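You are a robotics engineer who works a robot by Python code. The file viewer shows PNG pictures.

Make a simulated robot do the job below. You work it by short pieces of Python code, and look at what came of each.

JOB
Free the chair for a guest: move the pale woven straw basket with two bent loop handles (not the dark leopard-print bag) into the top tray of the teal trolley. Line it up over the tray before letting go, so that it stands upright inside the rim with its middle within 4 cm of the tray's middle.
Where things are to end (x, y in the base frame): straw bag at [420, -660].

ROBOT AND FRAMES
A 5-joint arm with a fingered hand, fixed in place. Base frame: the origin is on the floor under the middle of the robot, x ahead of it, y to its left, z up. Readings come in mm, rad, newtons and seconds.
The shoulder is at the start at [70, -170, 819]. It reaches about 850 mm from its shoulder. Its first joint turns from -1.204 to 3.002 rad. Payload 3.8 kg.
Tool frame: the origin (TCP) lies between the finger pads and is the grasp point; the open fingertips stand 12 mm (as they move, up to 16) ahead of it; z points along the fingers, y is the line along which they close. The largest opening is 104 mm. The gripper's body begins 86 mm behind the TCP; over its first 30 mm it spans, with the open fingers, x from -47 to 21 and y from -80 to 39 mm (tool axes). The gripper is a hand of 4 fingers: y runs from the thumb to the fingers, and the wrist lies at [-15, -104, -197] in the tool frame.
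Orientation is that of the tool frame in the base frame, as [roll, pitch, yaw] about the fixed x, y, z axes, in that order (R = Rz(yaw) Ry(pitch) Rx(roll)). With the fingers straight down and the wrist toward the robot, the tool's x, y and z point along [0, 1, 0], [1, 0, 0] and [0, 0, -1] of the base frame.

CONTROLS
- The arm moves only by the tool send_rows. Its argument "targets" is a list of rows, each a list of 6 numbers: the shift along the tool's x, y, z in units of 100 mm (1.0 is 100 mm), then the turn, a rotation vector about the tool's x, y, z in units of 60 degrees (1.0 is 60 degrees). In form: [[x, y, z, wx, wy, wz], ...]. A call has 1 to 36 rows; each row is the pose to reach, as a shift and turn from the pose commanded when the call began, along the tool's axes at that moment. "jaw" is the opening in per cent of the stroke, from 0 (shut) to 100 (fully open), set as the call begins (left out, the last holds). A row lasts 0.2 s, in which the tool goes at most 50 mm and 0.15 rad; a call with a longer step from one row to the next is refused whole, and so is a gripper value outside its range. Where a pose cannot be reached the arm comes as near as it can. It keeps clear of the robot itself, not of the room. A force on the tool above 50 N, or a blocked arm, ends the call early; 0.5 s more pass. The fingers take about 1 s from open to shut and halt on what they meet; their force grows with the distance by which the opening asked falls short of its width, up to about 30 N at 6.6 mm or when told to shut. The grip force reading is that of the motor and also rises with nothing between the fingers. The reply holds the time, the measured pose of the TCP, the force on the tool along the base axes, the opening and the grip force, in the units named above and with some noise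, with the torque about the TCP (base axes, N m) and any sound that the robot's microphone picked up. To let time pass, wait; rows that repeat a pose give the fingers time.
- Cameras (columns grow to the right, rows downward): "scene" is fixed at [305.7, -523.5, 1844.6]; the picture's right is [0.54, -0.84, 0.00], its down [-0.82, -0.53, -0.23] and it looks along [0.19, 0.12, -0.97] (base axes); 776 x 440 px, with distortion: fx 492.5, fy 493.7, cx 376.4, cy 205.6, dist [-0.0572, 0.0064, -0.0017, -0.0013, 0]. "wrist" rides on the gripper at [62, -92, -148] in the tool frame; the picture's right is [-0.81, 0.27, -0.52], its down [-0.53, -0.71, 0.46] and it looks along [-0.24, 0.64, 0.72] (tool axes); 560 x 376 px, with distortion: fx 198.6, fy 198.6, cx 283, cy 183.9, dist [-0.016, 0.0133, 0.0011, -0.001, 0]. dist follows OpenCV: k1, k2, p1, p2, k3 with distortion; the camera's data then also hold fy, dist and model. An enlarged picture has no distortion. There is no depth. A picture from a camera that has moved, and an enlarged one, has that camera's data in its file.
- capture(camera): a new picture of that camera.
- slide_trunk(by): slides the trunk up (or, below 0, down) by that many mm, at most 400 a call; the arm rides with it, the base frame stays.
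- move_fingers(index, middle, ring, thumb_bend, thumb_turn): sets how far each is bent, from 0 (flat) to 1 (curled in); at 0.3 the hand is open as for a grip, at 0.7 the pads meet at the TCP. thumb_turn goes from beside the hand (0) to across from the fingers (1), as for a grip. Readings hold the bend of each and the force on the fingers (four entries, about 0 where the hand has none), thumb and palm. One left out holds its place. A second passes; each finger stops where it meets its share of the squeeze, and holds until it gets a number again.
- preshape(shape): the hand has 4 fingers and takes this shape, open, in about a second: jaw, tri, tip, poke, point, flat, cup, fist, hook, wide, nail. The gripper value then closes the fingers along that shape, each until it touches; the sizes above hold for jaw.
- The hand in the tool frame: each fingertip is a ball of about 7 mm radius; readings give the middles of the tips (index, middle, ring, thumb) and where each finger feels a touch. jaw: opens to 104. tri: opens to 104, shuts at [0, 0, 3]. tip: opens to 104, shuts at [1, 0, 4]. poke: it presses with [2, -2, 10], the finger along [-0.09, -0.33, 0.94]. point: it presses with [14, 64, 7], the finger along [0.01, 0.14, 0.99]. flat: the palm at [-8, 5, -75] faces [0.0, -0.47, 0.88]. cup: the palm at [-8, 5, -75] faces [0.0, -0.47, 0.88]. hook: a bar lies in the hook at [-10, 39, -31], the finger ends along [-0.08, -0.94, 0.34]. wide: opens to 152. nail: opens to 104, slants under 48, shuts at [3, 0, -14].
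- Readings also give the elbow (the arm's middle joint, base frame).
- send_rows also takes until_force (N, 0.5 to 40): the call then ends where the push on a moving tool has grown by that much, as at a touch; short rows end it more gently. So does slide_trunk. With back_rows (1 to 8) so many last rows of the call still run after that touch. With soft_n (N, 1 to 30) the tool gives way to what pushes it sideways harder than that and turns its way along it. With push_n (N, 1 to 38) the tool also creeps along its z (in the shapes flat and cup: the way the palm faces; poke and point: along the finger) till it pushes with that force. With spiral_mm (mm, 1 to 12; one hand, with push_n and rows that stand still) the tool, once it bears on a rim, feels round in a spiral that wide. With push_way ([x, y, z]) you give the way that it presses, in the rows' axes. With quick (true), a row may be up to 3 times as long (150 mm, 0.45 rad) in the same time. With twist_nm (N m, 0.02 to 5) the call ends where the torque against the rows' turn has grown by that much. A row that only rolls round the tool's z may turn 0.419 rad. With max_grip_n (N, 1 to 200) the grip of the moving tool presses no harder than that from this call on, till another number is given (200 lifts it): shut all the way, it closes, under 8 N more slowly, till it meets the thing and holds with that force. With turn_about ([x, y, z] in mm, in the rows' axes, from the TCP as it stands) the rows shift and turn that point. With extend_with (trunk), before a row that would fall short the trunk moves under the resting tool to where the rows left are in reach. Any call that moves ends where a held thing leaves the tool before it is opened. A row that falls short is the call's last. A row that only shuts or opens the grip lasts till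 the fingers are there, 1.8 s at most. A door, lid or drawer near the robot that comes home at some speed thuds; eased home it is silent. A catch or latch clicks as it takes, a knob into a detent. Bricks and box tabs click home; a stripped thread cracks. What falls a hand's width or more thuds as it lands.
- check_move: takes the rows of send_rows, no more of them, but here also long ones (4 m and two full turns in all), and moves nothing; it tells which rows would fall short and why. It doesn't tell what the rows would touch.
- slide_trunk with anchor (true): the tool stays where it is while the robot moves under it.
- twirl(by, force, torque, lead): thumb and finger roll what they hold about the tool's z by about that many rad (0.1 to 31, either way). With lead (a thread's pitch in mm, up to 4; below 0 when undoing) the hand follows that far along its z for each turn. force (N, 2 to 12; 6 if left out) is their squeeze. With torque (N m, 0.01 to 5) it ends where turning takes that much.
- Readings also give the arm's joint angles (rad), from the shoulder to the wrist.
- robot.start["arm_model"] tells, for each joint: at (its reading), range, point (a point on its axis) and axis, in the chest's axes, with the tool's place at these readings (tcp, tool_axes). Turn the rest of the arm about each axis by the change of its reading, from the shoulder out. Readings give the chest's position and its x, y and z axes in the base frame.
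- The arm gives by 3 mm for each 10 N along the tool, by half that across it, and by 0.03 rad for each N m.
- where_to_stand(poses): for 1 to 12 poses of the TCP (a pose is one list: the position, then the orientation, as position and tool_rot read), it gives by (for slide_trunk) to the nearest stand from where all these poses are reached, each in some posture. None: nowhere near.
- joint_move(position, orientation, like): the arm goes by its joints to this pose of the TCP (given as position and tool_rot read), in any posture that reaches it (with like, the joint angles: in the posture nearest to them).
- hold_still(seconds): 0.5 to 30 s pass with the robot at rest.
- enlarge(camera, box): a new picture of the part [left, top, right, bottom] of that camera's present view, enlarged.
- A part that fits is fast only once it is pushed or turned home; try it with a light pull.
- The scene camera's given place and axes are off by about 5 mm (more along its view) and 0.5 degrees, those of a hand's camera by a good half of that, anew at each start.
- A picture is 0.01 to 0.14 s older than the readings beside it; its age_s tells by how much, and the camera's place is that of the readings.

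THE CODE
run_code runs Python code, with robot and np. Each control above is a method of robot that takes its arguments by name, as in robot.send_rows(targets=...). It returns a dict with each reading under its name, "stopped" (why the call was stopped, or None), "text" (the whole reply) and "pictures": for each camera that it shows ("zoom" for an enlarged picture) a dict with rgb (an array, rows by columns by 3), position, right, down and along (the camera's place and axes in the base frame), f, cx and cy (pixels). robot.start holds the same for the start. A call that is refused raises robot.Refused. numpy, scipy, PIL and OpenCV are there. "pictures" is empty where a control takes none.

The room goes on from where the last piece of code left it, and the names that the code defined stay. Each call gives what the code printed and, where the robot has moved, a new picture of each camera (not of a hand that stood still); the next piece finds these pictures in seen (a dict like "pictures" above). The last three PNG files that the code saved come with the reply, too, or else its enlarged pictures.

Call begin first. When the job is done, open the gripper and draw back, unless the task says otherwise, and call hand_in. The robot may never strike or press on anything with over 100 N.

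Request:
begin()

```text
The code runs in /workdir/runs/start0.
time_s: 0.0
position: [594.9, -68.6, 1074.5]
tool_rot: [-3.142, 0.0, 1.571]
wrist_force: [0.5, -0.4, -0.6]
wrist_torque: [-0.03, 0.0, 0.03]
width: 103.5
grip_force: 0.1
shape: jaw
bend: [0.3, 0.3, 0.3, 0.3, 0.97]
finger forces: [0.0, 0.0, 0.0, 0.0, 0.0, 0.1]
fingertips: [[6.1, 56.5, 3.1], [-11.0, 58.7, 3.9], [-28.4, 59.0, -0.2], [1.0, -59.2, 1.6]]
joint angles: [2.217, -0.14, 0.0, 0.384, 0.0, -1.955, 0.14]
elbow: [323.8, -119.9, 1041.9]
trunk travel left (down, up): [-271.0, 669.0]
chest position: [-1.2, 1.1, 818.5]
chest axes: [[1.0, -0.0002, 0.0], [0.0002, 1.0, 0.0001], [0.0, -0.0001, 1.0]]
at 0 s; pictures: scene, wrist
```

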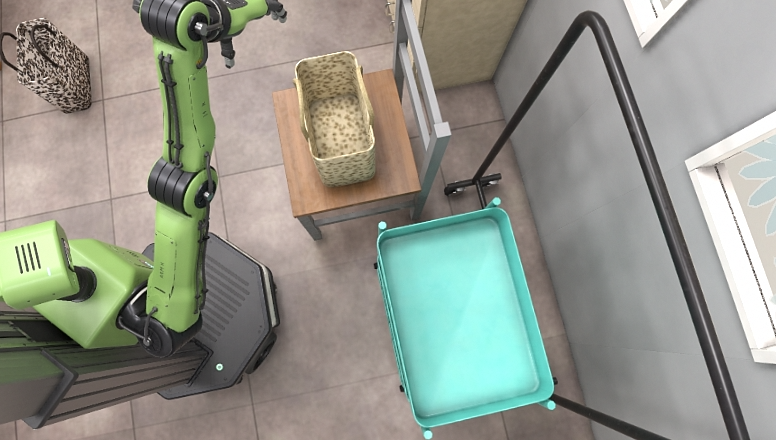

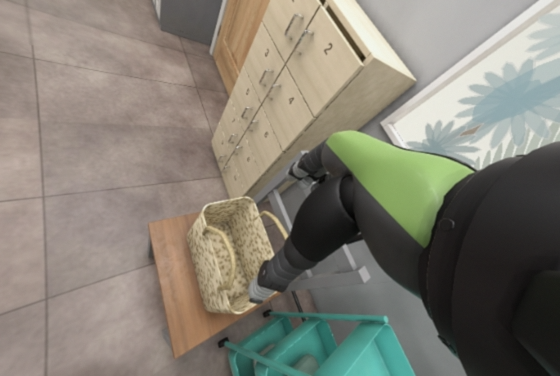

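```python
print(robot.start.keys())
print(robot.start['arm_model'])
for k,v in robot.start['pictures'].items():
    print(k,{a:b for a,b in v.items() if a!='rgb'})
r=robot.enlarge(camera='scene',box=[260,30,440,220])
r=robot.enlarge(camera='scene',box=[350,180,600,440])
r=robot.enlarge(camera='wrist',box=[160,170,320,340])
```

```text
dict_keys(['stopped', 'text', 'time_s', 'position', 'tool_rot', 'wrist_force', 'wrist_torque', 'width', 'grip_force', 'shape', 'bend', 'finger forces', 'fingertips', 'joint angles', 'elbow', 'trunk travel left (down, up)', 'chest position', 'chest axes', 'pictures', 'arm_model'])
{'at': [2.21692, -0.14032, 0.0, 0.38345, 0.0, -1.95459, 0.1405], 'range': [[-1.15192, 2.96706], [-0.40143, 2.56563], [0.0, 0.0], [0.03491, 2.51327], [0.0, 0.0], [-2.00713, 2.00713], [-3.00197, 3.00197]], 'point': [[70.0, -100.3, 0.1], [70.0, -169.5, 0.1], [150.5, -155.2, 60.8], [320.5, -122.0, 226.2], [391.9, -108.7, 288.1], [489.9, -83.7, 452.2], [523.0, -83.7, 408.3]], 'axis': [[0.0, -1.0, 0.0001], [0.6021, -0.0001, -0.7984], [0.0, 0.0, 0.0], [0.1117, -0.9902, 0.0843], [0.0, 0.0, 0.0], [0.1117, -0.9902, 0.0843], [0.6018, -0.0001, -0.7987]], 'slides': [False, False, False, False, False, False, False], 'tcp': [594.3, -68.7, 254.9], 'tool_axes': [[0.0001, 1.0, -0.0001], [1.0, -0.0001, -0.0001], [-0.0001, -0.0001, -1.0]]}
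scene {'position': array([ 305.7, -523.5, 1844.6]), 'right': array([ 0.5398, -0.8418,  0.    ]), 'down': array([-0.8196, -0.5256, -0.228 ]), 'along': array([ 0.1919,  0.1231, -0.9737]), 'f': 492.5, 'cx': 376.4, 'cy': 205.6, 'fy': 493.7, 'dist': array([-0.0572,  0.0064, -0.0017, -0.0013,  0.    ]), 'model': 'radial', 'age_s': 0.106}
wrist {'position': array([ 500.9,   -6.2, 1221.8]), 'right': array([ 0.2741, -0.8097,  0.5189]), 'down': array([-0.7128, -0.5332, -0.4555]), 'along': array([ 0.6456, -0.2451, -0.7233]), 'f': 198.6, 'cx': 283.0, 'cy': 183.9, 'fy': 198.6, 'dist': array([-0.016 ,  0.0133,  0.0011, -0.001 ,  0.    ]), 'model': 'radial', 'age_s': 0.02}
at 0 s; pictures: 002_zoom.png, 003_zoom.png, 004_zoom.png
```

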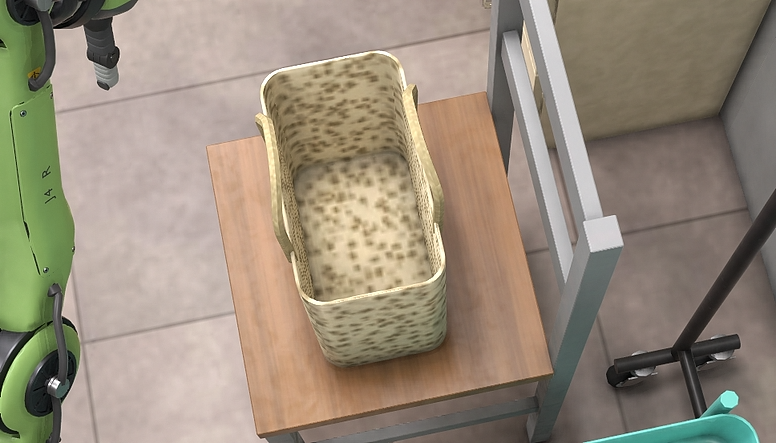

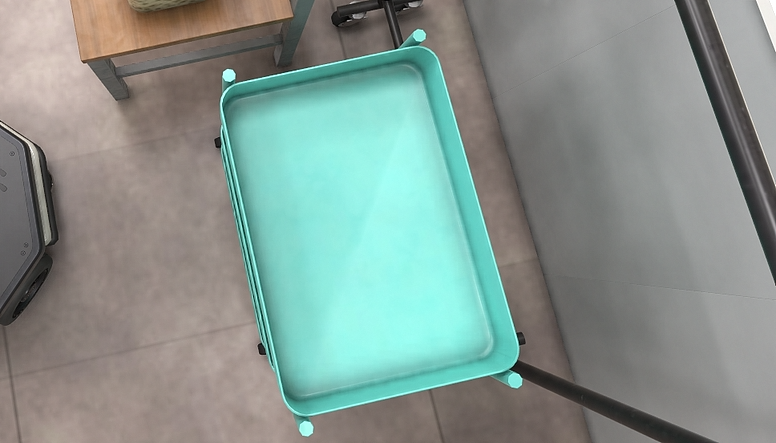

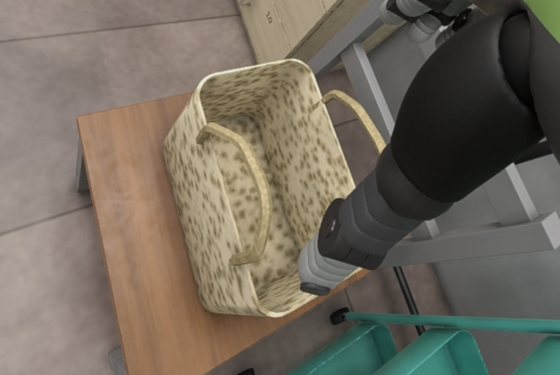

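```python
import cv2
from scipy.spatial.transform import Rotation as Rot
from PIL import Image, ImageDraw
np.set_printoptions(precision=3,suppress=True,linewidth=150)
def K(p): return np.array([[p['f'],0,p['cx']],[0,p.get('fy',p['f']),p['cy']],[0,0,1.]])
def D(p): return np.array(p['dist'],float) if p.get('dist') is not None else np.zeros(5)
def ray(p,u,v):
    n=cv2.undistortPoints(np.array([[[u,v]]],float),K(p),D(p))[0,0]
    d=n[0]*p['right']+n[1]*p['down']+p['along']
    return np.array(p['position'],float),d/np.linalg.norm(d)
def onz(p,u,v,z):
    o,d=ray(p,u,v); return o+d*(z-o[2])/d[2]
def proj(p,X):
    X=np.atleast_2d(np.array(X,float))-p['position']
    c=np.stack([X@p['right'],X@p['down'],X@p['along']],1)
    return cv2.projectPoints(c,np.zeros(3),np.zeros(3),K(p),D(p))[0][:,0]
def tri(*obs):
    A=np.zeros((3,3));b=np.zeros(3);rs=[]
    for p,u,v in obs:
        o,d=ray(p,u,v);M=np.eye(3)-np.outer(d,d);A+=M;b+=M@o;rs.append((o,M))
    X=np.linalg.solve(A,b)
    return X,[round(float(np.linalg.norm(M@(X-o))),1) for o,M in rs]
zs=robot.enlarge(camera='scene',box=[260,30,440,220])['pictures']['zoom']
zt=robot.enlarge(camera='scene',box=[350,180,600,440])['pictures']['zoom']
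zw=robot.enlarge(camera='wrist',box=[160,170,320,340])['pictures']['zoom']
S0=robot.start['pictures']['scene'];W0=robot.start['pictures']['wrist']
print({a:b for a,b in zs.items() if a!='rgb'})
print('chair corner far left',tri((zs,207,146),(zw,78,117)))
print('chair corner near left',tri((zs,258,435),(W0,175,358)))
print('handle L far attach',tri((zs,260,120),(zw,200,137)))
print('handle L near attach',tri((zs,288,252),(zw,233,260)))
print('rim corner far left',tri((zs,267,78),(zw,203,81)))
print('rim corner far right',tri((zs,396,56),(zw,303,63)))
print('rim corner near left',tri((zs,308,299),(zw,262,313)))
print('post top',tri((S0,382,225),(W0,386,320)))
print('post top?',tri((S0,497,202),(W0,386,320)))
for z in (700,750,800,850):
    print(z,[onz(zt,u,v,z) for u,v in [(229,75),(420,35),(515,380),(306,428)]])
```

```text
{'position': array([ 305.7, -523.5, 1844.6]), 'right': array([ 0.54 , -0.842,  0.   ]), 'down': array([-0.82 , -0.526, -0.228]), 'along': array([ 0.192,  0.123, -0.974]), 'f': 1141.2, 'cx': 449.4, 'cy': 408.9, 'age_s': 0.106}
chair corner far left (array([718.876, 130.837, 419.835]), [1.6, 1.6])
chair corner near left (array([ 427.31 , -159.409,  428.564]), [2.2, 2.2])
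handle L far attach (array([686.208, -31.636, 704.714]), [4.8, 4.8])
handle L near attach (array([ 589.309, -133.175,  674.69 ]), [0.2, 0.2])
rim corner far left (array([745.722,  -0.494, 689.377]), [2.9, 2.9])
rim corner far right (array([ 849.145, -103.993,  682.302]), [2.7, 2.7])
rim corner near left (array([ 554.597, -184.295,  683.371]), [0.1, 0.1])
post top (array([ 541.856, -422.103,  908.448]), [78.0, 78.0])
post top? (array([ 673.242, -611.875,  772.375]), [2.7, 2.7])
700 [array([ 499.015, -416.582,  700.   ]), array([ 697.075, -616.778,  700.   ]), array([ 358.257, -951.027,  700.   ]), array([ 160.546, -750.553,  700.   ])]
750 [array([ 490.571, -421.253,  750.   ]), array([ 679.979, -612.704,  750.   ]), array([ 355.961, -932.352,  750.   ]), array([ 166.886, -740.635,  750.   ])]
800 [array([ 482.126, -425.923,  800.   ]), array([ 662.882, -608.629,  800.   ]), array([ 353.665, -913.676,  800.   ]), array([ 173.227, -730.716,  800.   ])]
850 [array([ 473.681, -430.594,  850.   ]), array([ 645.786, -604.554,  850.   ]), array([ 351.369, -895.   ,  850.   ]), array([ 179.568, -720.798,  850.   ])]
at 0 s; pictures: 005_zoom.png, 006_zoom.png, 007_zoom.png
```

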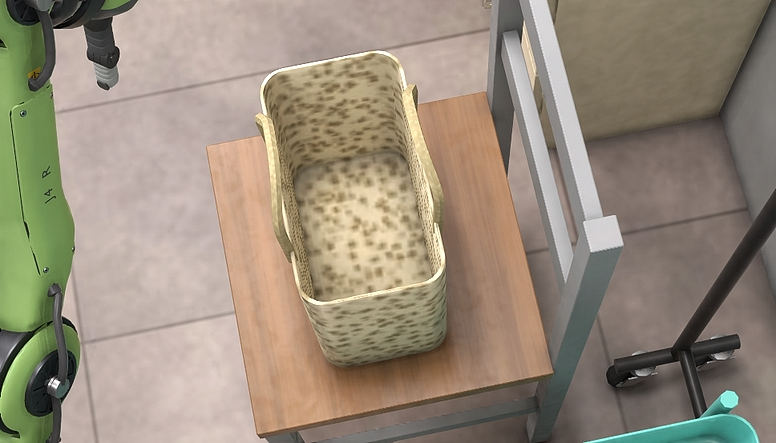

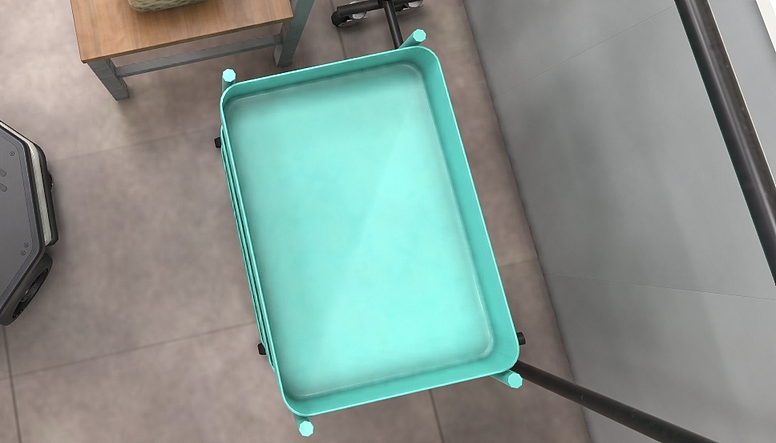

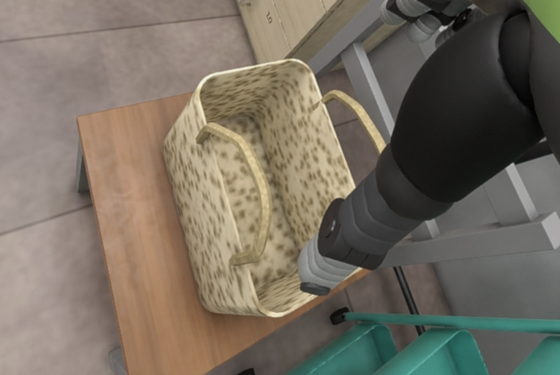

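```python
from scipy.optimize import least_squares
AM=robot.start['arm_model']
q0=np.array(AM['at']);PT=np.array(AM['point']);AX=np.array(AM['axis']);RG=np.array(AM['range'])
R0=np.array(AM['tool_axes']).T;T0=np.array(AM['tcp'])
ACT=[0,1,3,5,6]
def fk(q,cz=818.5,full=False):
    R=np.eye(3);t=np.zeros(3);pts=[]
    for i in ACT:
        pts.append(R@PT[i]+t)
        Ri=Rot.from_rotvec(AX[i]/np.linalg.norm(AX[i])*(q[i]-q0[i])).as_matrix()
        t=t+R@(PT[i]-Ri@PT[i]);R=R@Ri
    c=np.array([0.6,0.1,cz+1.0])
    if full: return R@T0+t+c,R@R0,[p+c for p in pts]
    return R@T0+t+c,R@R0
def q7(x):
    q=np.zeros(7);q[ACT]=x[:5];return q
def ik6(p,R,x0=None,w=300):
    # joints + trunk height
    if x0 is None: x0=np.r_[q0[ACT],818.5]
    lo=np.r_[RG[ACT,0],548];hi=np.r_[RG[ACT,1],1487]
    def f(x):
        P,Q=fk(q7(x),x[5]);return np.r_[P-p,w*Rot.from_matrix(R.T@Q).as_rotvec()]
    s=least_squares(f,np.clip(x0,lo+1e-4,hi-1e-4),bounds=(lo,hi),x_scale=[1,1,1,1,1,300])
    return s.x,np.linalg.norm(s.fun[:3]),np.degrees(np.linalg.norm(s.fun[3:])/w)
def Rdown(yawdeg):
    # tool y heading = yawdeg
    a=np.radians(yawdeg);y=np.array([np.cos(a),np.sin(a),0]);z=np.array([0,0,-1.]);return np.stack([np.cross(y,z),y,z],1)
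print(fk(q0))
for name,p in [('L handle',[635,-80,760]),('R handle',[760,-205,760]),('near end',[605,-235,670]),('tray L',[357,-597,1010]),('tray R',[483,-723,1010])]:
    for yaw in (-135,-90,-70,-45,-20,0,20,45,135):
        best=None
        for x0 in ([2.2,-.14,.38,-1.95,.14,818],[1.2,.3,1,-1.,.14,1100],[0.5,.5,1.5,-1.,0,1300],[1.5,1,1,-1,-1,900],[1.5,1,1,-1,1,900],[.5,.3,1,-1,2.5,1100]):
            x,e,a=ik6(np.array(p,float),Rdown(yaw),np.array(x0,float))
            if best is None or e+5*a<best[1]+5*best[2]-0.01: best=(x,e,a)
        print(name,yaw,best[0],round(best[1],1),round(best[2],1))
```

```text
(array([ 594.9,  -68.6, 1074.4]), array([[ 0.,  1., -0.],
       [ 1., -0., -0.],
       [-0., -0., -1.]]))
L handle -135 [  1.515  -0.187   0.035  -2.007   2.641 997.662] 25.4 21.1
L handle -90 [  1.971  -0.176   0.035  -2.007   1.733 732.956] 42.2 33.1
L handle -70 [  2.183  -0.158   0.035  -2.007   1.309 614.275] 38.2 31.0
L handle -45 [  2.264  -0.122   0.035  -1.839   0.8   561.925] 18.4 23.6
L handle -20 [  2.283  -0.115   0.035  -1.723   0.398 548.   ] 4.8 11.2
L handle 0 [  2.108  -0.118   0.41   -1.877   0.117 548.   ] 1.8 0.8
L handle 20 [  0.764  -0.162   1.63   -1.772  -0.262 990.932] 7.4 2.7
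L handle 45 [   0.751   -0.227    1.565   -1.787   -0.627 1016.218] 34.2 12.7
L handle 135 [   0.968   -0.212    0.743   -2.007   -2.232 1126.541] 44.4 23.9
R handle -135 [   1.391    0.063    0.284   -1.916    2.364 1013.16 ] 83.9 28.9
R handle -90 [   1.073    0.155    0.684   -1.562    1.392 1085.036] 59.8 32.8
R handle -70 [   1.018    0.161    0.817   -1.457    1.016 1071.752] 53.6 27.8
R handle -45 [   1.008    0.14     0.898   -1.364    0.609 1047.762] 36.5 18.3
R handle -20 [   1.026    0.098    0.899   -1.297    0.248 1034.552] 13.4 6.7
R handle 0 [  1.906   0.072   0.035  -1.295  -0.069 742.282] 1.1 1.3
R handle 20 [  1.886   0.045   0.035  -1.305  -0.33  758.214] 9.5 12.7
R handle 45 [  1.721   0.008   0.035  -1.265  -0.69  867.648] 19.3 25.4
R handle 135 [  1.506   0.019   0.17   -1.923  -2.472 969.348] 101.0 28.5
near end -135 [   0.846    0.149    0.802   -2.007    2.293 1094.894] 30.2 23.2
near end -90 [   0.607    0.275    1.551   -2.007    1.391 1005.816] 62.4 23.9
near end -70 [  0.637   0.288   1.717  -2.007   1.034 944.945] 55.8 19.1
near end -45 [  0.678   0.251   1.796  -1.95    0.635 904.62 ] 33.7 11.1
near end -20 [  0.711   0.182   1.813  -1.903   0.268 886.773] 4.6 1.5
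near end 0 [   0.748    0.085    0.035   -0.137   -0.012 1315.609] 9.0 4.8
near end 20 [   0.766    0.05     0.035   -0.188   -0.302 1313.096] 27.2 14.8
near end 45 [  2.178   0.128   0.035  -1.836  -0.815 548.   ] 32.2 24.3
near end 135 [  1.486   0.107   0.035  -2.007  -2.571 916.295] 25.9 22.8
tray L -135 [   0.367    0.694    0.946   -1.733    1.959 1487.   ] 14.0 3.5
tray L -90 [  -0.03     0.767    1.394   -1.408    1.586 1487.   ] 23.7 7.3
tray L -70 [  -0.24     0.844    1.515   -1.135    1.506 1487.   ] 27.5 9.7
tray L -45 [  -1.152    1.772    1.557   -0.43     2.458 1459.78 ] 2.0 1.3
tray L -20 [  -0.959    1.591    1.44    -0.076    1.875 1452.471] 0.0 0.0
tray L 0 [  -0.925    1.583    1.305    0.266    1.583 1438.878] 0.0 0.0
tray L 20 [  -0.939    1.646    1.165    0.614    1.365 1409.519] 0.0 0.0
tray L 45 [  -0.986    1.77     0.979    1.041    1.117 1356.179] 0.0 0.0
tray L 135 [   1.317    0.882    0.035   -2.007    2.963 1299.453] 20.9 7.8
tray R -135 [   0.825    0.879    0.724   -1.679    1.633 1316.591] 49.5 8.8
tray R -90 [   0.96     0.92     0.766   -1.48     0.86  1234.165] 0.0 0.0
tray R -70 [   1.324    0.961    0.781   -1.591    0.339 1082.791] 0.0 0.0
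tray R -45 [   1.716    0.949    0.492   -1.511   -0.197 1019.273] 0.0 0.0
tray R -20 [   2.033    0.985    0.035   -1.328   -0.685 1042.849] 8.6 1.3
tray R 0 [  -0.933    2.044    0.428    1.094    2.039 1136.287] 19.0 2.7
tray R 20 [  -0.871    2.025    0.464    1.224    1.735 1134.592] 43.2 6.2
tray R 45 [  -0.887    2.032    0.468    1.405    1.367 1143.148] 71.8 10.4
tray R 135 [   1.455    0.891    0.143   -2.007    2.997 1231.068] 108.3 15.8
at 0 s; pictures: none, as the robot has not moved
```

```python
def Rof(r): return Rot.from_euler('xyz',r['tool_rot']).as_matrix()
last=robot.start
def state():
    return np.array(last['position'],float),Rof(last),np.array(last['joint angles'],float),last['chest position'][2]
def rows_from(poses,p0,R0_):
    return [list(map(float,np.r_[R0_.T@(p-p0)/100,Rot.from_matrix(R0_.T@R).as_rotvec()/(np.pi/3)])) for p,R in poses]
def show(r,keys=('stopped','position','tool_rot','wrist_force','wrist_torque','width','grip_force','joint angles','chest position')):
    print({k:r.get(k) for k in keys})
def jpath(qt,step=30,astep=0.09):
    p,R,q,cz=state()
    for n in range(1,200):
        P=[fk(q+(qt-q)*k/n,cz) for k in range(n+1)]
        if all(np.linalg.norm(P[k+1][0]-P[k][0])<=step and Rot.from_matrix(P[k][1].T@P[k+1][1]).magnitude()<=astep for k in range(n)): break
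    return P
def jmove(qt,step=30,astep=0.09,**kw):
    global last
    P=jpath(np.array(qt,float),step,astep)
    i=0
    while i<len(P)-1:
        j=min(i+35,len(P)-1)
        rows=rows_from(P[i+1:j+1],*P[i]);rows.append(rows[-1])
        last=robot.send_rows(targets=rows,**kw);i=j
        if last['stopped']: break
    show(last);return last
def ik5(p,R,cz,x0=None,w=100):
    if x0 is None: x0=state()[2][ACT]
    lo=RG[ACT,0]+.02;hi=RG[ACT,1]-.02
    def f(x):
        P,Q=fk(q7(x),cz);return np.r_[10*(P-p),w*Rot.from_matrix(R.T@Q).as_rotvec()]
    s=least_squares(f,np.clip(x0,lo+1e-4,hi-1e-4),bounds=(lo,hi))
    return q7(s.x),np.linalg.norm(s.fun[:3])/10,np.degrees(np.linalg.norm(s.fun[3:])/w)
for p,yaw in [([480,60,1000],0),([450,100,1000],10),([450,-350,1100],-30),([500,0,1050],0)]:
    for cz in (818.5,1000):
        q,e,a=ik5(np.array(p,float),Rdown(yaw),cz)
        P,R,pts=fk(q,cz,True)
        print(p,cz,q,round(e,1),round(a,1),'z',R[:,2],'y',R[:,1],'elbow',pts[2])
# other geometry from the scene picture
print('floor rack foot',onz(S0,479,183,60),onz(S0,447,189,30))
for z in (850,900,950): print('chair back top',z,onz(zs,603,232,z))
print('chair back',tri((zs,603,232),(W0,364,273)))
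for z in (1300,1400,1500,1600): print('rack',z,onz(S0,590,18,z),onz(S0,738,438,z))
print('wall',onz(S0,492,82,0),onz(S0,575,380,0))
```

```text
[480, 60, 1000] 818.5 [ 2.35  -0.381  0.     0.055  0.    -1.987  0.229] 59.4 16.1 z [-0.206 -0.183 -0.961] y [ 0.977  0.023 -0.213] elbow [ 273.918  -43.007 1062.118]
[480, 60, 1000] 1000 [ 1.932 -0.381  0.     0.055  0.    -1.987  0.154] 96.4 38.9 z [-0.571 -0.227 -0.789] y [ 0.796  0.082 -0.6  ] elbow [ 354.89   -43.018 1140.144]
[450, 100, 1000] 818.5 [ 2.381 -0.381  0.     0.055  0.    -1.987  0.448] 100.0 21.0 z [-0.171 -0.053 -0.984] y [ 0.976 -0.149 -0.161] elbow [ 266.391  -43.007 1068.234]
[450, 100, 1000] 1000 [ 1.933 -0.381  0.     0.055  0.    -1.987  0.339] 136.9 38.1 z [-0.582 -0.117 -0.805] y [ 0.813 -0.063 -0.579] elbow [ 354.685  -43.018 1140.563]
[450, -350, 1100] 818.5 [ 2.566  0.39   0.     0.055  0.    -1.987 -0.371] 35.0 35.4 z [ 0.009  0.105 -0.994] y [0.996 0.084 0.017] elbow [ 216.611 -298.593 1099.097]
[450, -350, 1100] 1000 [ 2.195  0.46   0.     0.055  0.    -1.987 -0.392] 108.4 38.7 z [-0.345  0.15  -0.927] y [ 0.939  0.062 -0.339] elbow [ 300.09  -319.973 1203.065]
[500, 0, 1050] 818.5 [ 2.418 -0.349  0.     0.055  0.    -1.987 -0.33 ] 24.3 39.6 z [-0.054 -0.462 -0.885] y [ 0.871  0.412 -0.269] elbow [ 259.606  -53.183 1078.248]
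[500, 0, 1050] 1000 [ 2.043 -0.381  0.     0.055  0.    -1.987 -0.328] 76.2 50.8 z [-0.362 -0.483 -0.797] y [ 0.701  0.423 -0.574] elbow [ 337.706  -43.015 1170.83 ]
floor rack foot [ 939.858 -576.771   60.   ] [ 863.552 -486.115   30.   ]
chair back top 850 [ 720.774 -426.757  850.   ]
chair back top 900 [ 699.908 -431.621  900.   ]
chair back top 950 [ 679.041 -436.484  950.   ]
chair back (array([ 722.847, -426.485,  852.808]), [3.0, 3.0])
rack 1300 [ 765.516 -551.878 1300.   ] [ 407.097 -917.95  1300.   ]
rack 1400 [ 681.084 -546.667 1400.   ] [ 388.479 -845.521 1400.   ]
rack 1500 [ 596.652 -541.457 1500.   ] [ 369.86  -773.091 1500.   ]
rack 1600 [ 512.22  -536.246 1600.   ] [ 351.241 -700.662 1600.   ]
wall [1364.351 -409.903    0.   ] [  512.64  -1244.482     0.   ]
at 0 s; pictures: none, as the robot has not moved
```

```python
last=robot.slide_trunk(by=-150);show(last)
W1=robot.capture(camera='wrist')['pictures']['wrist']
z1=robot.enlarge(camera='wrist',box=[140,140,380,376])['pictures']['zoom']
```

```text
{'stopped': None, 'position': [593.6, -69.7, 923.2], 'tool_rot': [-3.142, -0.001, 1.571], 'wrist_force': [-0.3, 0.3, 0.5], 'wrist_torque': [-0.01, 0.02, 0.03], 'width': 103.5, 'grip_force': 0.1, 'joint angles': [2.204, -0.14, 0.0, 0.407, 0.0, -1.967, 0.14], 'chest position': [0.1, -0.3, 669.4]}
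at 2 s; pictures: scene, wrist, 010_zoom.png
```

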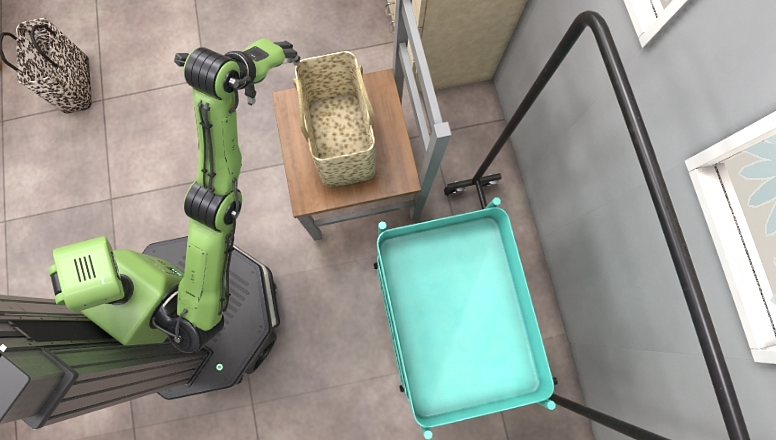

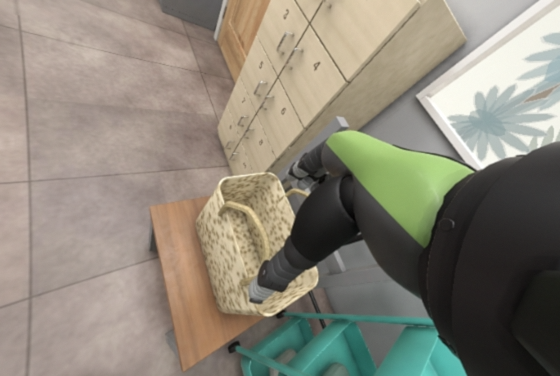

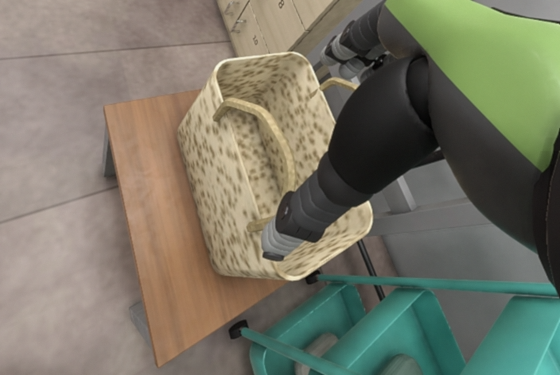

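```python
def UV(X):
    X=np.array(X,float);return np.stack([(X[...,0]+X[...,1])/2**.5,(X[...,0]-X[...,1])/2**.5,X[...,2]],-1)
def XY(U):
    return UV(U)
p_,R_,_,_=np.array(robot.start['position']),Rof(robot.start),0,0
CP=R_.T@(W0['position']-p_);CR=[R_.T@W0[k] for k in('right','down','along')]
def cam(q,cz):
    p,R=fk(q,cz);c={k:W0[k] for k in('f','fy','cx','cy','dist')}
    c['position']=p+R@CP
    for k,a in zip(('right','down','along'),CR):c[k]=R@a
    return c
tg=[[635,-80,760],[760,-205,760],[700,-140,430],[420,-660,750]]
for x in ([2.2,-.36,.3,-1.95,.0],[2.2,-.36,.3,-1.95,-.4],[2.2,-.36,.3,-1.95,.6],[2.2,.3,.3,-1.95,0],[2.2,.3,.3,-1.95,.5],[2.2,.3,.3,-1.95,-.5],[2.2,.6,.3,-1.95,-.5],[2.2,.6,.3,-1.95,.5]):
    q=q7(np.array(x));c=cam(q,669.4);p,R=fk(q,669.4)
    print(x,'tcp',p.round(),'cam',c['position'].round(),proj(c,tg).round().tolist())
```

```text
[2.2, -0.36, 0.3, -1.95, 0.0] tcp [573.  44. 873.] cam [ 474.  112. 1014.] [[301.0, 258.0], [358.0, 253.0], [248.0, 252.0], [459.0, 709.0]]
[2.2, -0.36, 0.3, -1.95, -0.4] tcp [574.  29. 874.] cam [ 455.   89. 1004.] [[272.0, 263.0], [326.0, 285.0], [218.0, 245.0], [225.0, 1144.0]]
[2.2, -0.36, 0.3, -1.95, 0.6] tcp [579.  66. 876.] cam [ 512.  128. 1038.] [[336.0, 231.0], [381.0, 191.0], [289.0, 241.0], [594.0, 425.0]]
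[2.2, 0.3, 0.3, -1.95, 0] tcp [ 589. -322.  885.] cam [ 524. -271. 1051.] [[75.0, 174.0], [207.0, 135.0], [175.0, 218.0], [462.0, 417.0]]
[2.2, 0.3, 0.3, -1.95, 0.5] tcp [ 602. -311.  893.] cam [ 556. -282. 1071.] [[103.0, 272.0], [191.0, 173.0], [207.0, 249.0], [527.0, 299.0]]
[2.2, 0.3, 0.3, -1.95, -0.5] tcp [ 582. -340.  880.] cam [ 491. -280. 1030.] [[109.0, 75.0], [239.0, 110.0], [164.0, 174.0], [347.0, 530.0]]
[2.2, 0.6, 0.3, -1.95, -0.5] tcp [ 522. -491.  837.] cam [ 445. -438.  996.] [[-73.0, -19.0], [148.0, 31.0], [125.0, 153.0], [355.0, 382.0]]
[2.2, 0.6, 0.3, -1.95, 0.5] tcp [ 548. -471.  854.] cam [ 507. -462. 1035.] [[-38.0, 357.0], [71.0, 210.0], [171.0, 268.0], [464.0, 243.0]]
at 2 s; pictures: none, as the robot has not moved
```

```python
jmove(q7(np.array([2.2,-.36,.33,-1.95,-.5])))
W2=robot.capture(camera='wrist')['pictures']['wrist']
z2=robot.enlarge(camera='wrist',box=[160,190,370,350])['pictures']['zoom']
Image.fromarray(z2['rgb']).save('z2.png')
last=robot.slide_trunk(by=100)
jmove(q7(np.array([2.2,.25,.33,-1.95,.1])))
W3=robot.capture(camera='wrist')['pictures']['wrist']
z3=robot.enlarge(camera='wrist',box=[70,110,290,300])['pictures']['zoom']
Image.fromarray(z3['rgb']).save('z3.png')
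```

```text
{'stopped': None, 'position': [577.1, 17.5, 886.3], 'tool_rot': [-2.923, 0.413, 2.257], 'wrist_force': [0.2, -0.6, 0.0], 'wrist_torque': [0.03, 0.0, 0.01], 'width': 103.5, 'grip_force': 0.0, 'joint angles': [2.213, -0.34, 0.0, 0.307, 0.0, -1.937, -0.443], 'chest position': [0.1, -0.4, 669.9]}
{'stopped': None, 'position': [597.6, -293.2, 994.5], 'tool_rot': [-3.039, -0.2, 1.284], 'wrist_force': [0.1, 0.4, -0.1], 'wrist_torque': [0.01, -0.02, -0.02], 'width': 103.9, 'grip_force': 0.1, 'joint angles': [2.211, 0.25, 0.0, 0.291, 0.0, -1.93, 0.099], 'chest position': [-0.6, 0.5, 769.7]}
at 10 s; pictures: scene, wrist, z2.png, z3.png
```

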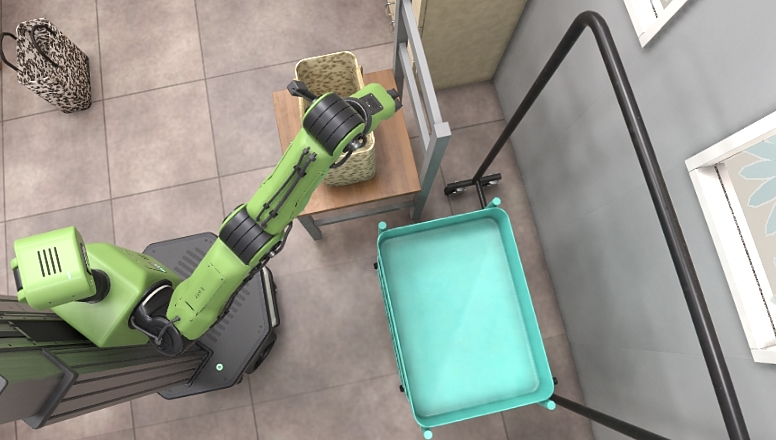

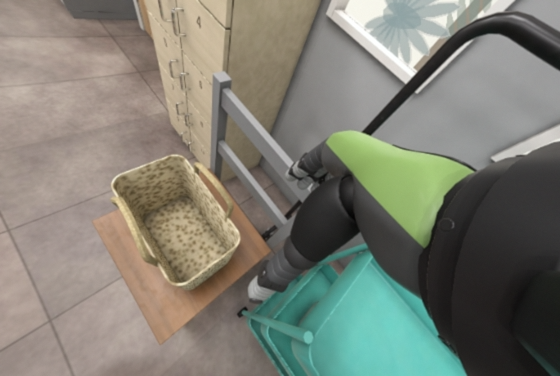

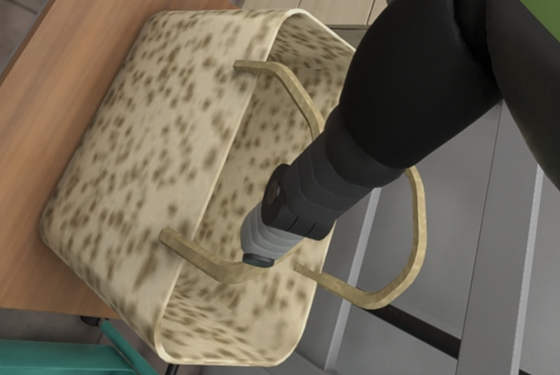

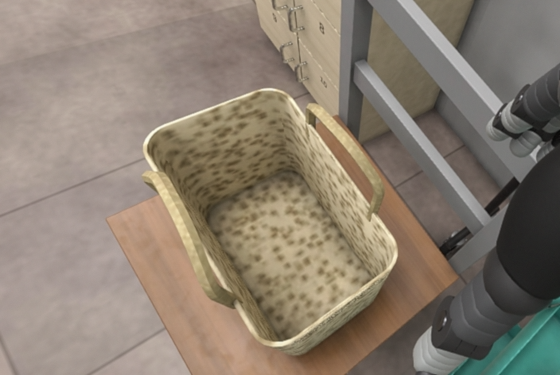

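```python
def sd(p,pts,curve):
    c=proj(p,curve);out=[]
    a=c[:-1];b=c[1:];d=b-a
    for x in np.array(pts,float):
        t=np.clip(((x-a)*d).sum(1)/np.maximum((d*d).sum(1),1e-9),0,1);e=x-(a+t[:,None]*d);n=np.linalg.norm(e,axis=1);i=n.argmin()
        out.append(n[i]*np.sign(d[i,0]*e[i,1]-d[i,1]*e[i,0])*np.linalg.norm(curve[i]-p['position'])/p['f'])
    return np.array(out)
def rrect(uc,vc,yaw,a,b,r,z):
    P=[]
    for k,(sx,sy) in enumerate([(1,1),(-1,1),(-1,-1),(1,-1)]):
        for t in np.linspace(0,np.pi/2,8)+k*np.pi/2: P.append([sx*(a-r)+r*np.cos(t),sy*(b-r)+r*np.sin(t)])
    P.append(P[0]);P=np.array(P)@np.array([[np.cos(yaw),np.sin(yaw)],[-np.sin(yaw),np.cos(yaw)]])
    return XY(np.c_[P+[uc,vc],np.full(len(P),z)])
rimobs=[(zs,[(300,66),(340,57),(375,51),(397,59),(264,85),(262,100),(300,285),(312,301),(340,301),(390,291),(430,282),(444,268),(440,240)]),
(zw,[(215,74),(250,67),(285,61),(303,64),(200,88),(203,115),(222,190),(250,290),(262,313),(280,315),(322,105),(338,150),(350,182)]),
(z1,[(230,60),(270,55),(297,53),(218,75),(232,150),(245,200),(285,279),(320,263),(360,238),(372,218)]),
(z3,[(160,130),(210,110),(262,91),(285,95),(146,148),(250,322),(275,344),(300,337),(345,303),(385,272),(395,252),(340,170)]),
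(z2,[(280,30),(295,11),(330,29),(245,130),(210,205),(180,280),(158,340),(170,361),(220,363),(270,364),(300,340),(316,280)])]
def f(x): 
    c=rrect(*x);return np.concatenate([sd(p,pts,c) for p,pts in rimobs])
s=least_squares(f,[396,594,0,150,85,25,685],x_scale=[1,1,.01,1,1,1,1]);RIM=s.x;print('rim',s.x,np.abs(s.fun).mean(),s.fun.round())
hobs={'L':[(zw,[(212,130),(228,135),(245,150),(258,175),(266,205),(264,235),(255,255)]),(z1,[(226,103),(245,105),(265,117),(281,140),(290,165),(289,190)]),(z2,[(272,68),(290,82),(312,115),(318,135),(222,270),(240,268),(190,251)]),(z3,[(160,182),(180,220),(200,262),(218,294)]),(zs,[(268,128),(276,175),(278,225)])],
'R':[(z2,[(335,284),(368,302),(385,297),(408,275),(419,235),(418,195),(410,168)]),(z3,[(312,107),(330,122),(355,150),(378,182),(376,203)]),(zw,[(332,95),(350,103),(370,125),(382,147)]),(zs,[(410,105),(422,150),(436,195)])]}
def hcurve(x):
    uc,vc,a,zt,zk,lean,yaw,n=x
    t=np.linspace(0,np.pi,41);u=a*np.sign(np.cos(t))*np.abs(np.cos(t))**n;z=zk+(zt-zk)*np.abs(np.sin(t))**n
    u=np.r_[u[0],u,u[-1]];z=np.r_[660,z,660]
    return XY(np.c_[uc+u,vc+lean*(z-zt)+yaw*u,z])
HC={}
for k,v0 in(('L',505),('R',685)):
    def f(x):
        c=hcurve(x);return np.r_[np.concatenate([sd(p,pts,c) for p,pts in hobs[k]]),3*(x[7]-1)]
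    s=least_squares(f,[396,v0,70,770,720,0,0,1],x_scale=[1,1,1,1,1,.01,.01,.02]);HC[k]=s.x;print(k,s.x,np.abs(s.fun).mean())
ims=[]
for p in(zw,z2,z3,z1):
    im=Image.fromarray(p['rgb']).copy();d=ImageDraw.Draw(im)
    for c in(rrect(*RIM),hcurve(HC['L']),hcurve(HC['R'])): d.line([tuple(a) for a in proj(p,c)],fill=(255,0,0))
    ims.append(np.array(im)[:375,:560])
Image.fromarray(np.vstack([np.hstack(ims[:2]),np.hstack(ims[2:])])).save('fit.png')
```

```text
rim [390.863 593.235   0.003 139.745  78.359  26.536 698.71 ] 2.6156962620638873 [  5.   4.   4.  -1.   6.   1.   3.  -2.  -4.  -4.  -5.  -5.  -2.  -2.  -2.  -1.  -1.   1.   0.  -2.  -3.  -1.   2.   0.   1.   1.  -1.  -2.  -3.
   2.  -9. -13.  -3.   3.   0.  -0.   0.  -1.  -1.   3.  -3.  -0.   1.   0.   1.   3.   4.   4.   3.  -0.  -3.   8.   5.   5.   3.  -0.   0.   1.
  -3.  -1.]
L [388.507 519.447  68.237 797.533 738.362   0.26   -0.045   1.16 ] 1.9283145176641996
R [387.78  666.87   65.965 795.136 755.123   0.021  -0.145   1.181] 1.4145366423972734
at 10 s; pictures: fit.png
```

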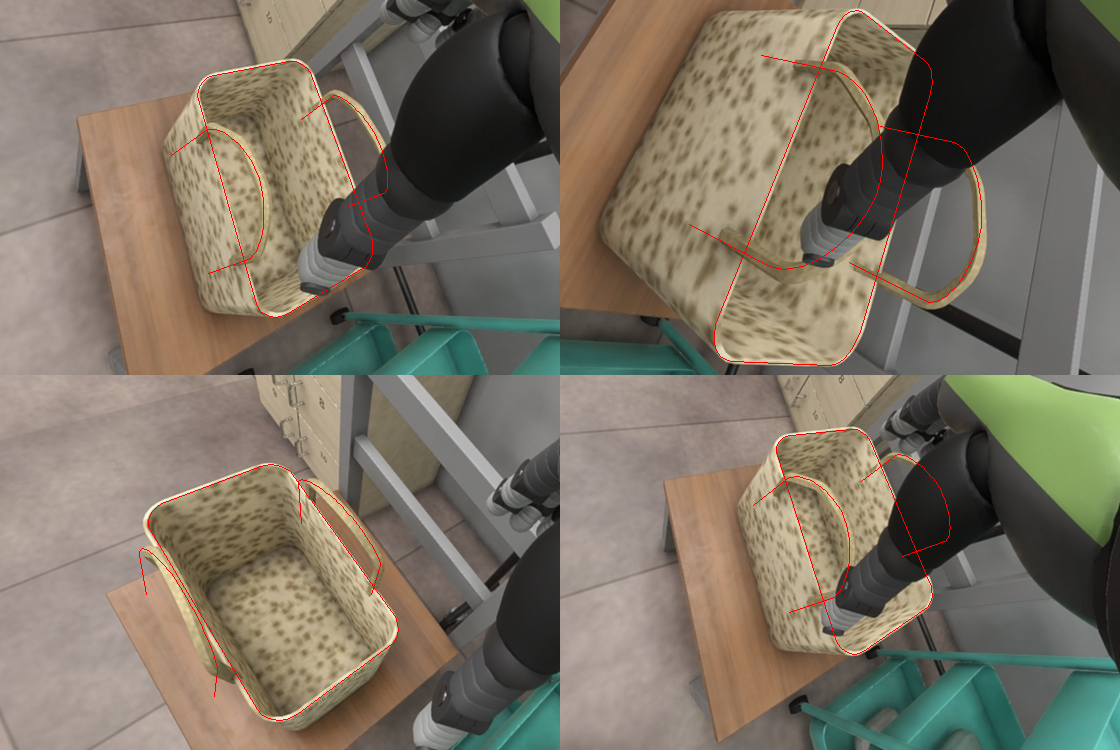

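```python
z3t=robot.enlarge(camera='wrist',box=[225,230,445,376])['pictures']['zoom']
SC=[zs,zt,S0]
def isscene(p): return any(p is s for s in SC) or p['position'][2]>1800
def adj(p,c):
    # c: 6 scene + 6 wrist, in camera axes
    e=c[:6] if isscene(p) else c[6:12]
    B=np.stack([p['right'],p['down'],p['along']],1);B2=B@Rot.from_rotvec(e[3:]).as_matrix()
    o=dict(p);o['position']=p['position']+B@e[:3];o['right'],o['down'],o['along']=B2.T;return o
feat={'seatFL':[(zs,207,146),(zw,78,117),(z1,104,105),(z3,107,218)],'seatNL':[(zs,258,435),(W0,175,358),(z1,158,367),(W3,161,343)],'seatNR':[(zs,551,373),(z3,457,277)],
'postL':[(zt,229,75),(W3,309,338)],'postR':[(zt,420,35),(W0,386,320)],'backN':[(zs,603,232),(W0,364,273)]}
def hc2(b,side,h):
    uc,vc,yaw=b[:3];a,zt_,zk,vt,vk,n=h
    t=np.linspace(0,np.pi,41);u=a*np.sign(np.cos(t))*np.abs(np.cos(t))**n;z=zk+(zt_-zk)*np.abs(np.sin(t))**n
    u=np.r_[u[0],u,u[-1]];z=np.r_[670,z,670];v=side*(vk+(vt-vk)*(z-700)/(zt_-700))
    return XY(np.c_[uc+u*np.cos(yaw)-v*np.sin(yaw),vc+u*np.sin(yaw)+v*np.cos(yaw),z])
def f(x):
    c=x[:12];b=x[12:19];h=x[19:25];r=[c/np.array([5,5,8,.009,.009,.009,3,3,3,.005,.005,.005])*1.5]
    cu=rrect(*b)
    for p,pts in rimobs: r.append(sd(adj(p,c),pts,cu))
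    for k,side in(('L',-1),('R',1)):
        cu=hc2(b,side,h)
        for p,pts in hobs[k]: r.append(sd(adj(p,c),pts,cu))
    for k,o in feat.items():
        oo=[(adj(p,c),u,v) for p,u,v in o];X,_=tri(*oo)
        for p,u,v in oo: r.append((proj(p,X)[0]-[u,v])*np.linalg.norm(X-p['position'])/p['f']*.6)
    return np.concatenate(r)
x0=np.r_[np.zeros(12),RIM,[68,795,745,76,80,1.]]
s=least_squares(f,x0,x_scale=[1,1,1,.002,.002,.002]*2+[1,1,.01,1,1,1,1]+[1,1,1,1,1,.02],loss='soft_l1',f_scale=2)
CAL=s.x[:12];RIM=s.x[12:19];HH=s.x[19:25];print(CAL,RIM,HH,np.abs(s.fun).mean())
for k,o in feat.items():
    X,e=tri(*[(adj(p,CAL),u,v) for p,u,v in o]);print(k,X,UV(X),e)
ims=[]
for p in(zw,z2,z3,zs):
    im=Image.fromarray(p['rgb']).copy();d=ImageDraw.Draw(im)
    for c in(rrect(*RIM),hc2(RIM,-1,HH),hc2(RIM,1,HH)): d.line([tuple(a) for a in proj(adj(p,CAL),c)],fill=(255,0,0))
    ims.append(np.array(im)[:375,:560])
Image.fromarray(np.vstack([np.hstack(ims[:2]),np.hstack(ims[2:])])).save('fit.png')
Image.fromarray(z3t['rgb']).save('z3t.png')
```

```text
[ 0.683 -1.646  4.659  0.005 -0.004 -0.007  1.652 -4.191 -0.298 -0.004 -0.004 -0.002] [392.646 591.186  -0.004 139.012  77.291  25.69  702.895] [ 68.984 799.304 756.366  72.385  90.843   1.587] 1.7111109909722875
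seatFL [711.723 130.305 447.052] [595.404 411.125 447.052] [1.1, 2.1, 2.5, 0.6]
seatNL [ 428.374 -155.034  445.728] [193.28  412.532 445.728] [0.5, 1.5, 2.0, 1.4]
seatNR [ 696.337 -419.791  448.829] [195.548 789.221 448.829] [1.2, 1.2]
postL [ 489.602 -417.423  784.254] [ 51.038 641.363 784.254] [0.1, 0.1]
postR [ 674.565 -601.006  781.691] [ 52.014 901.965 781.691] [0.1, 0.1]
backN [ 722.449 -418.825  859.934] [214.695 807.003 859.934] [1.7, 1.7]
at 10 s; pictures: fit.png, z3t.png
```

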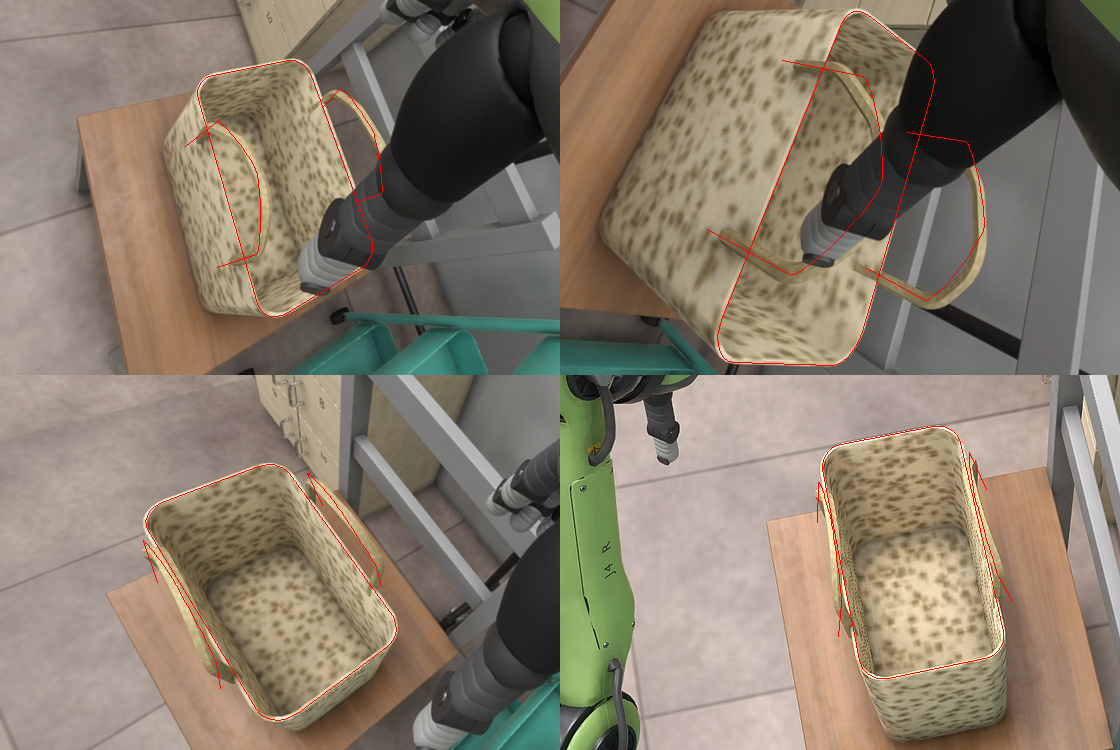

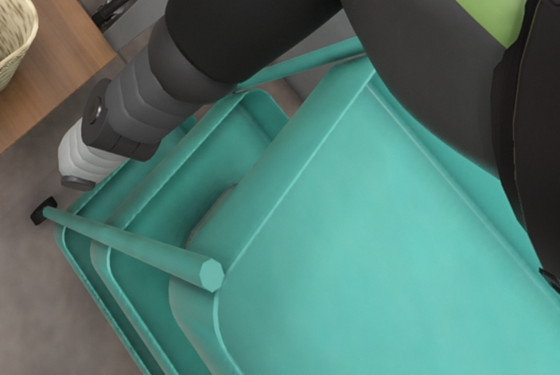

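```python
A=lambda p:adj(p,CAL)
tob=[(zt,[(222,100),(235,85),(320,66),(415,46),(435,55),(475,200),(519,350),(505,372),(400,394),(305,415),(285,403),(251,255)]),(z3t,[(362,85),(320,140),(270,208),(226,270),(217,305),(228,355)])]
s=least_squares(lambda x:np.concatenate([sd(A(p),pts,rrect(*x)) for p,pts in tob]),[-170,765,0,220,145,30,755],x_scale=[1,1,.01,1,1,1,1]);TR=s.x;print('tray',TR,XY([TR[0],TR[1],0]),s.fun.round())
for u,v in [(229,75),(420,35),(515,380),(306,428)]: print('post',UV(onz(A(zt),u,v,783)))
for z in (670,690,710):print(z,[UV(onz(A(zt),u,v,z)).round()[:2] for u,v in [(320,78),(460,210),(400,378)]])
bob=[(zs,[(335,365),(380,358),(425,351),(443,341)]),(z2,[(110,82),(75,150),(43,215),(42,240)]),(z1,[(180,135),(195,200),(212,262),(222,275)]),(zw,[(166,150),(185,240),(203,305)])]
s=least_squares(lambda x:np.concatenate([sd(A(p),pts,rrect(RIM[0],RIM[1],RIM[2],x[0],x[1],25,450)) for p,pts in bob]),[125,70]);print('bottom',s.x,s.fun.round())
def hc3(side,h):
    N=np.array(h).reshape(-1,3).copy();N[-1,0]=0
    N=np.r_[N,(N*[-1,1,1])[-2::-1]]
    return XY(np.c_[RIM[0]+N[:,0],RIM[1]+side*N[:,1],N[:,2]])
h0=np.array([[68,82,680],[68,85,715],[66,82,745],[45,78,778],[22,75,792],[0,75,796]],float).ravel()
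def f(h):
    r=[(h-h0)*.1]
    for k,side in(('L',-1),('R',1)):
        for p,pts in hobs[k]: r.append(sd(A(p),pts,hc3(side,h)))
    return np.concatenate(r)
s=least_squares(f,h0);H3=s.x;print(H3.reshape(-1,3),np.abs(s.fun[18:]).mean(),s.fun[18:].round())
zz=robot.enlarge(camera='wrist',box=[185,150,250,230])['pictures']['zoom']
zz2=robot.enlarge(camera='wrist',box=[105,185,185,275])['pictures']['zoom']
```

```text
tray [-168.715  771.769    0.004  209.949  148.673   31.193  769.99 ] [ 426.424 -665.023    0.   ] [-1.  2.  1. -1. -0.  3. -3. -1.  2.  0. -1. -2. -1. -1. -1.  0.  2.  1.]
post [ 51.233 641.291 783.   ]
post [ 51.82  901.633 783.   ]
post [-387.634  901.349  783.   ]
post [-387.935  641.664  783.   ]
670 [array([ 41., 776.]), array([-183.,  924.]), array([-379.,  785.])]
690 [array([ 38., 773.]), array([-182.,  918.]), array([-375.,  782.])]
710 [array([ 35., 769.]), array([-182.,  912.]), array([-371.,  778.])]
bottom [138.145  77.554] [ 1.  4.  1.  0. -5. -3.  0. -4.  4. -1. -0. -2.  6. -0.  1.]
[[ 69.306  92.176 682.122]
 [ 69.58   81.709 729.418]
 [ 66.386  84.938 768.683]
 [ 46.188  76.831 772.208]
 [ 16.427  72.395 805.847]
 [  0.     70.098 792.727]] 2.373693813714993 [ 3.  2.  2. -0. -4. -7. -2. -4.  4.  3.  0. -1. -6. -2.  6.  1.  4. -1.  3.  1. -2.  1.  3.  1. -1. -1. -1.  1. -2. -3. -9.  0.  8.  2.  2. -1. -4.
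 -0.  1. -1.  2.  0. -1.  1.  1.  4.]
at 10 s; pictures: 021_zoom.png, 022_zoom.png
```

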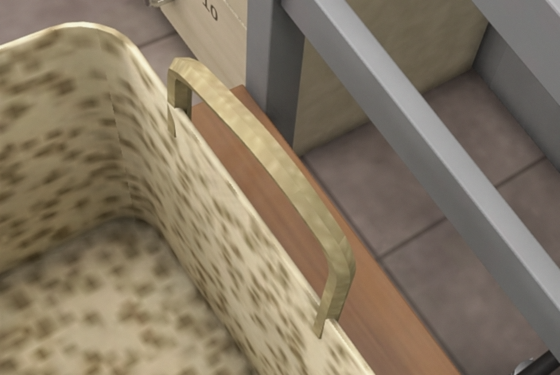

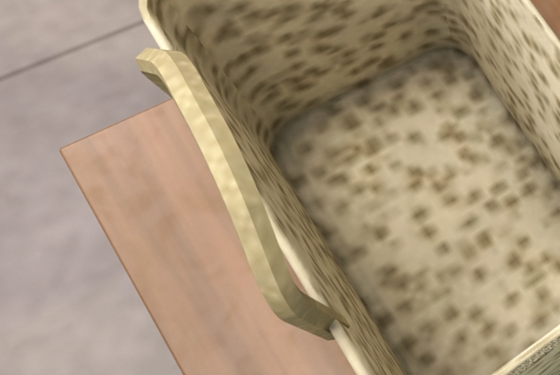

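```python
last=robot.preshape(shape='hook');print(last['text'])
h1=robot.enlarge(camera='scene',box=[300,60,430,170])['pictures']['zoom']
Image.fromarray(robot.capture(camera='wrist')['pictures']['wrist']['rgb']).save('hook_open.png')
for j in (60,30,0):
    last=robot.send_rows(targets=[[0]*6]*4,jaw=j);print(j,last['bend'],last['fingertips'],last['width'],last['finger forces'],last['grip_force'])
Image.fromarray(robot.capture(camera='wrist')['pictures']['wrist']['rgb']).save('hook_shut.png')
last=robot.send_rows(targets=[[0]*6]*4,jaw=100);print(last['bend'],last['fingertips'])
print('rack',UV(tri((A(S0),590,18),(A(W3),490,22))[0]),tri((A(S0),590,18),(A(W3),490,22))[1])
```

```text
time_s: 11.2
position: [597.5, -292.9, 994.9]
tool_rot: [-3.04, -0.199, 1.285]
wrist_force: [0.1, -0.5, -0.1]
wrist_torque: [-0.02, -0.02, 0.0]
width: 40.0
grip_force: 0.2
shape: hook
bend: [0.57, 0.49, 0.57, 0.76, 0.15]
finger forces: [0.1, 0.1, 0.1, 0.0, 0.0, 0.1]
fingertips: [[8.3, 34.1, -15.9], [-10.3, 40.1, -8.3], [-29.3, 31.6, -14.7], [49.8, 49.5, -43.4]]
joint angles: [2.213, 0.248, 0.0, 0.291, 0.0, -1.93, 0.099]
elbow: [315.7, -250.5, 990.9]
trunk travel left (down, up): [-221.0, 719.0]
chest position: [-0.6, 0.5, 769.7]
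chest axes: [[1.0, 0.0, -0.0001], [0.0, 1.0, 0.0002], [0.0001, -0.0002, 1.0]]
60 [0.78, 0.76, 0.77, 0.76, 0.13] [[6.9, 13.9, -30.6], [-9.9, 16.7, -24.2], [-27.3, 10.0, -29.0], [49.2, 48.4, -41.9]] 23.9 [0.0, 0.1, 0.1, 0.0, 0.0, 0.0] 0.0
30 [0.87, 0.85, 0.85, 0.75, 0.13] [[6.7, 7.2, -40.9], [-9.9, 8.1, -37.8], [-27.1, 4.1, -41.9], [49.2, 48.4, -41.9]] 12.0 [0.1, 0.1, 0.0, 0.0, 0.0, 0.0] 0.0
0 [1.0, 1.0, 0.97, 0.81, 0.13] [[7.3, 2.0, -58.3], [-10.0, 2.0, -56.8], [-27.1, -0.5, -59.3], [40.0, 53.4, -44.0]] 0.0 [0.0, 0.0, 0.0, 0.0, 0.0, 0.1] 30.1
[0.59, 0.52, 0.58, 0.77, 0.13] [[8.5, 32.3, -16.4], [-9.9, 37.1, -9.5], [-27.7, 30.9, -16.2], [49.5, 47.8, -42.7]]
rack [ 255.139 1035.267 1129.639] [0.0, 0.0]
at 17 s; pictures: scene, wrist, hook_open.png, hook_shut.png
```

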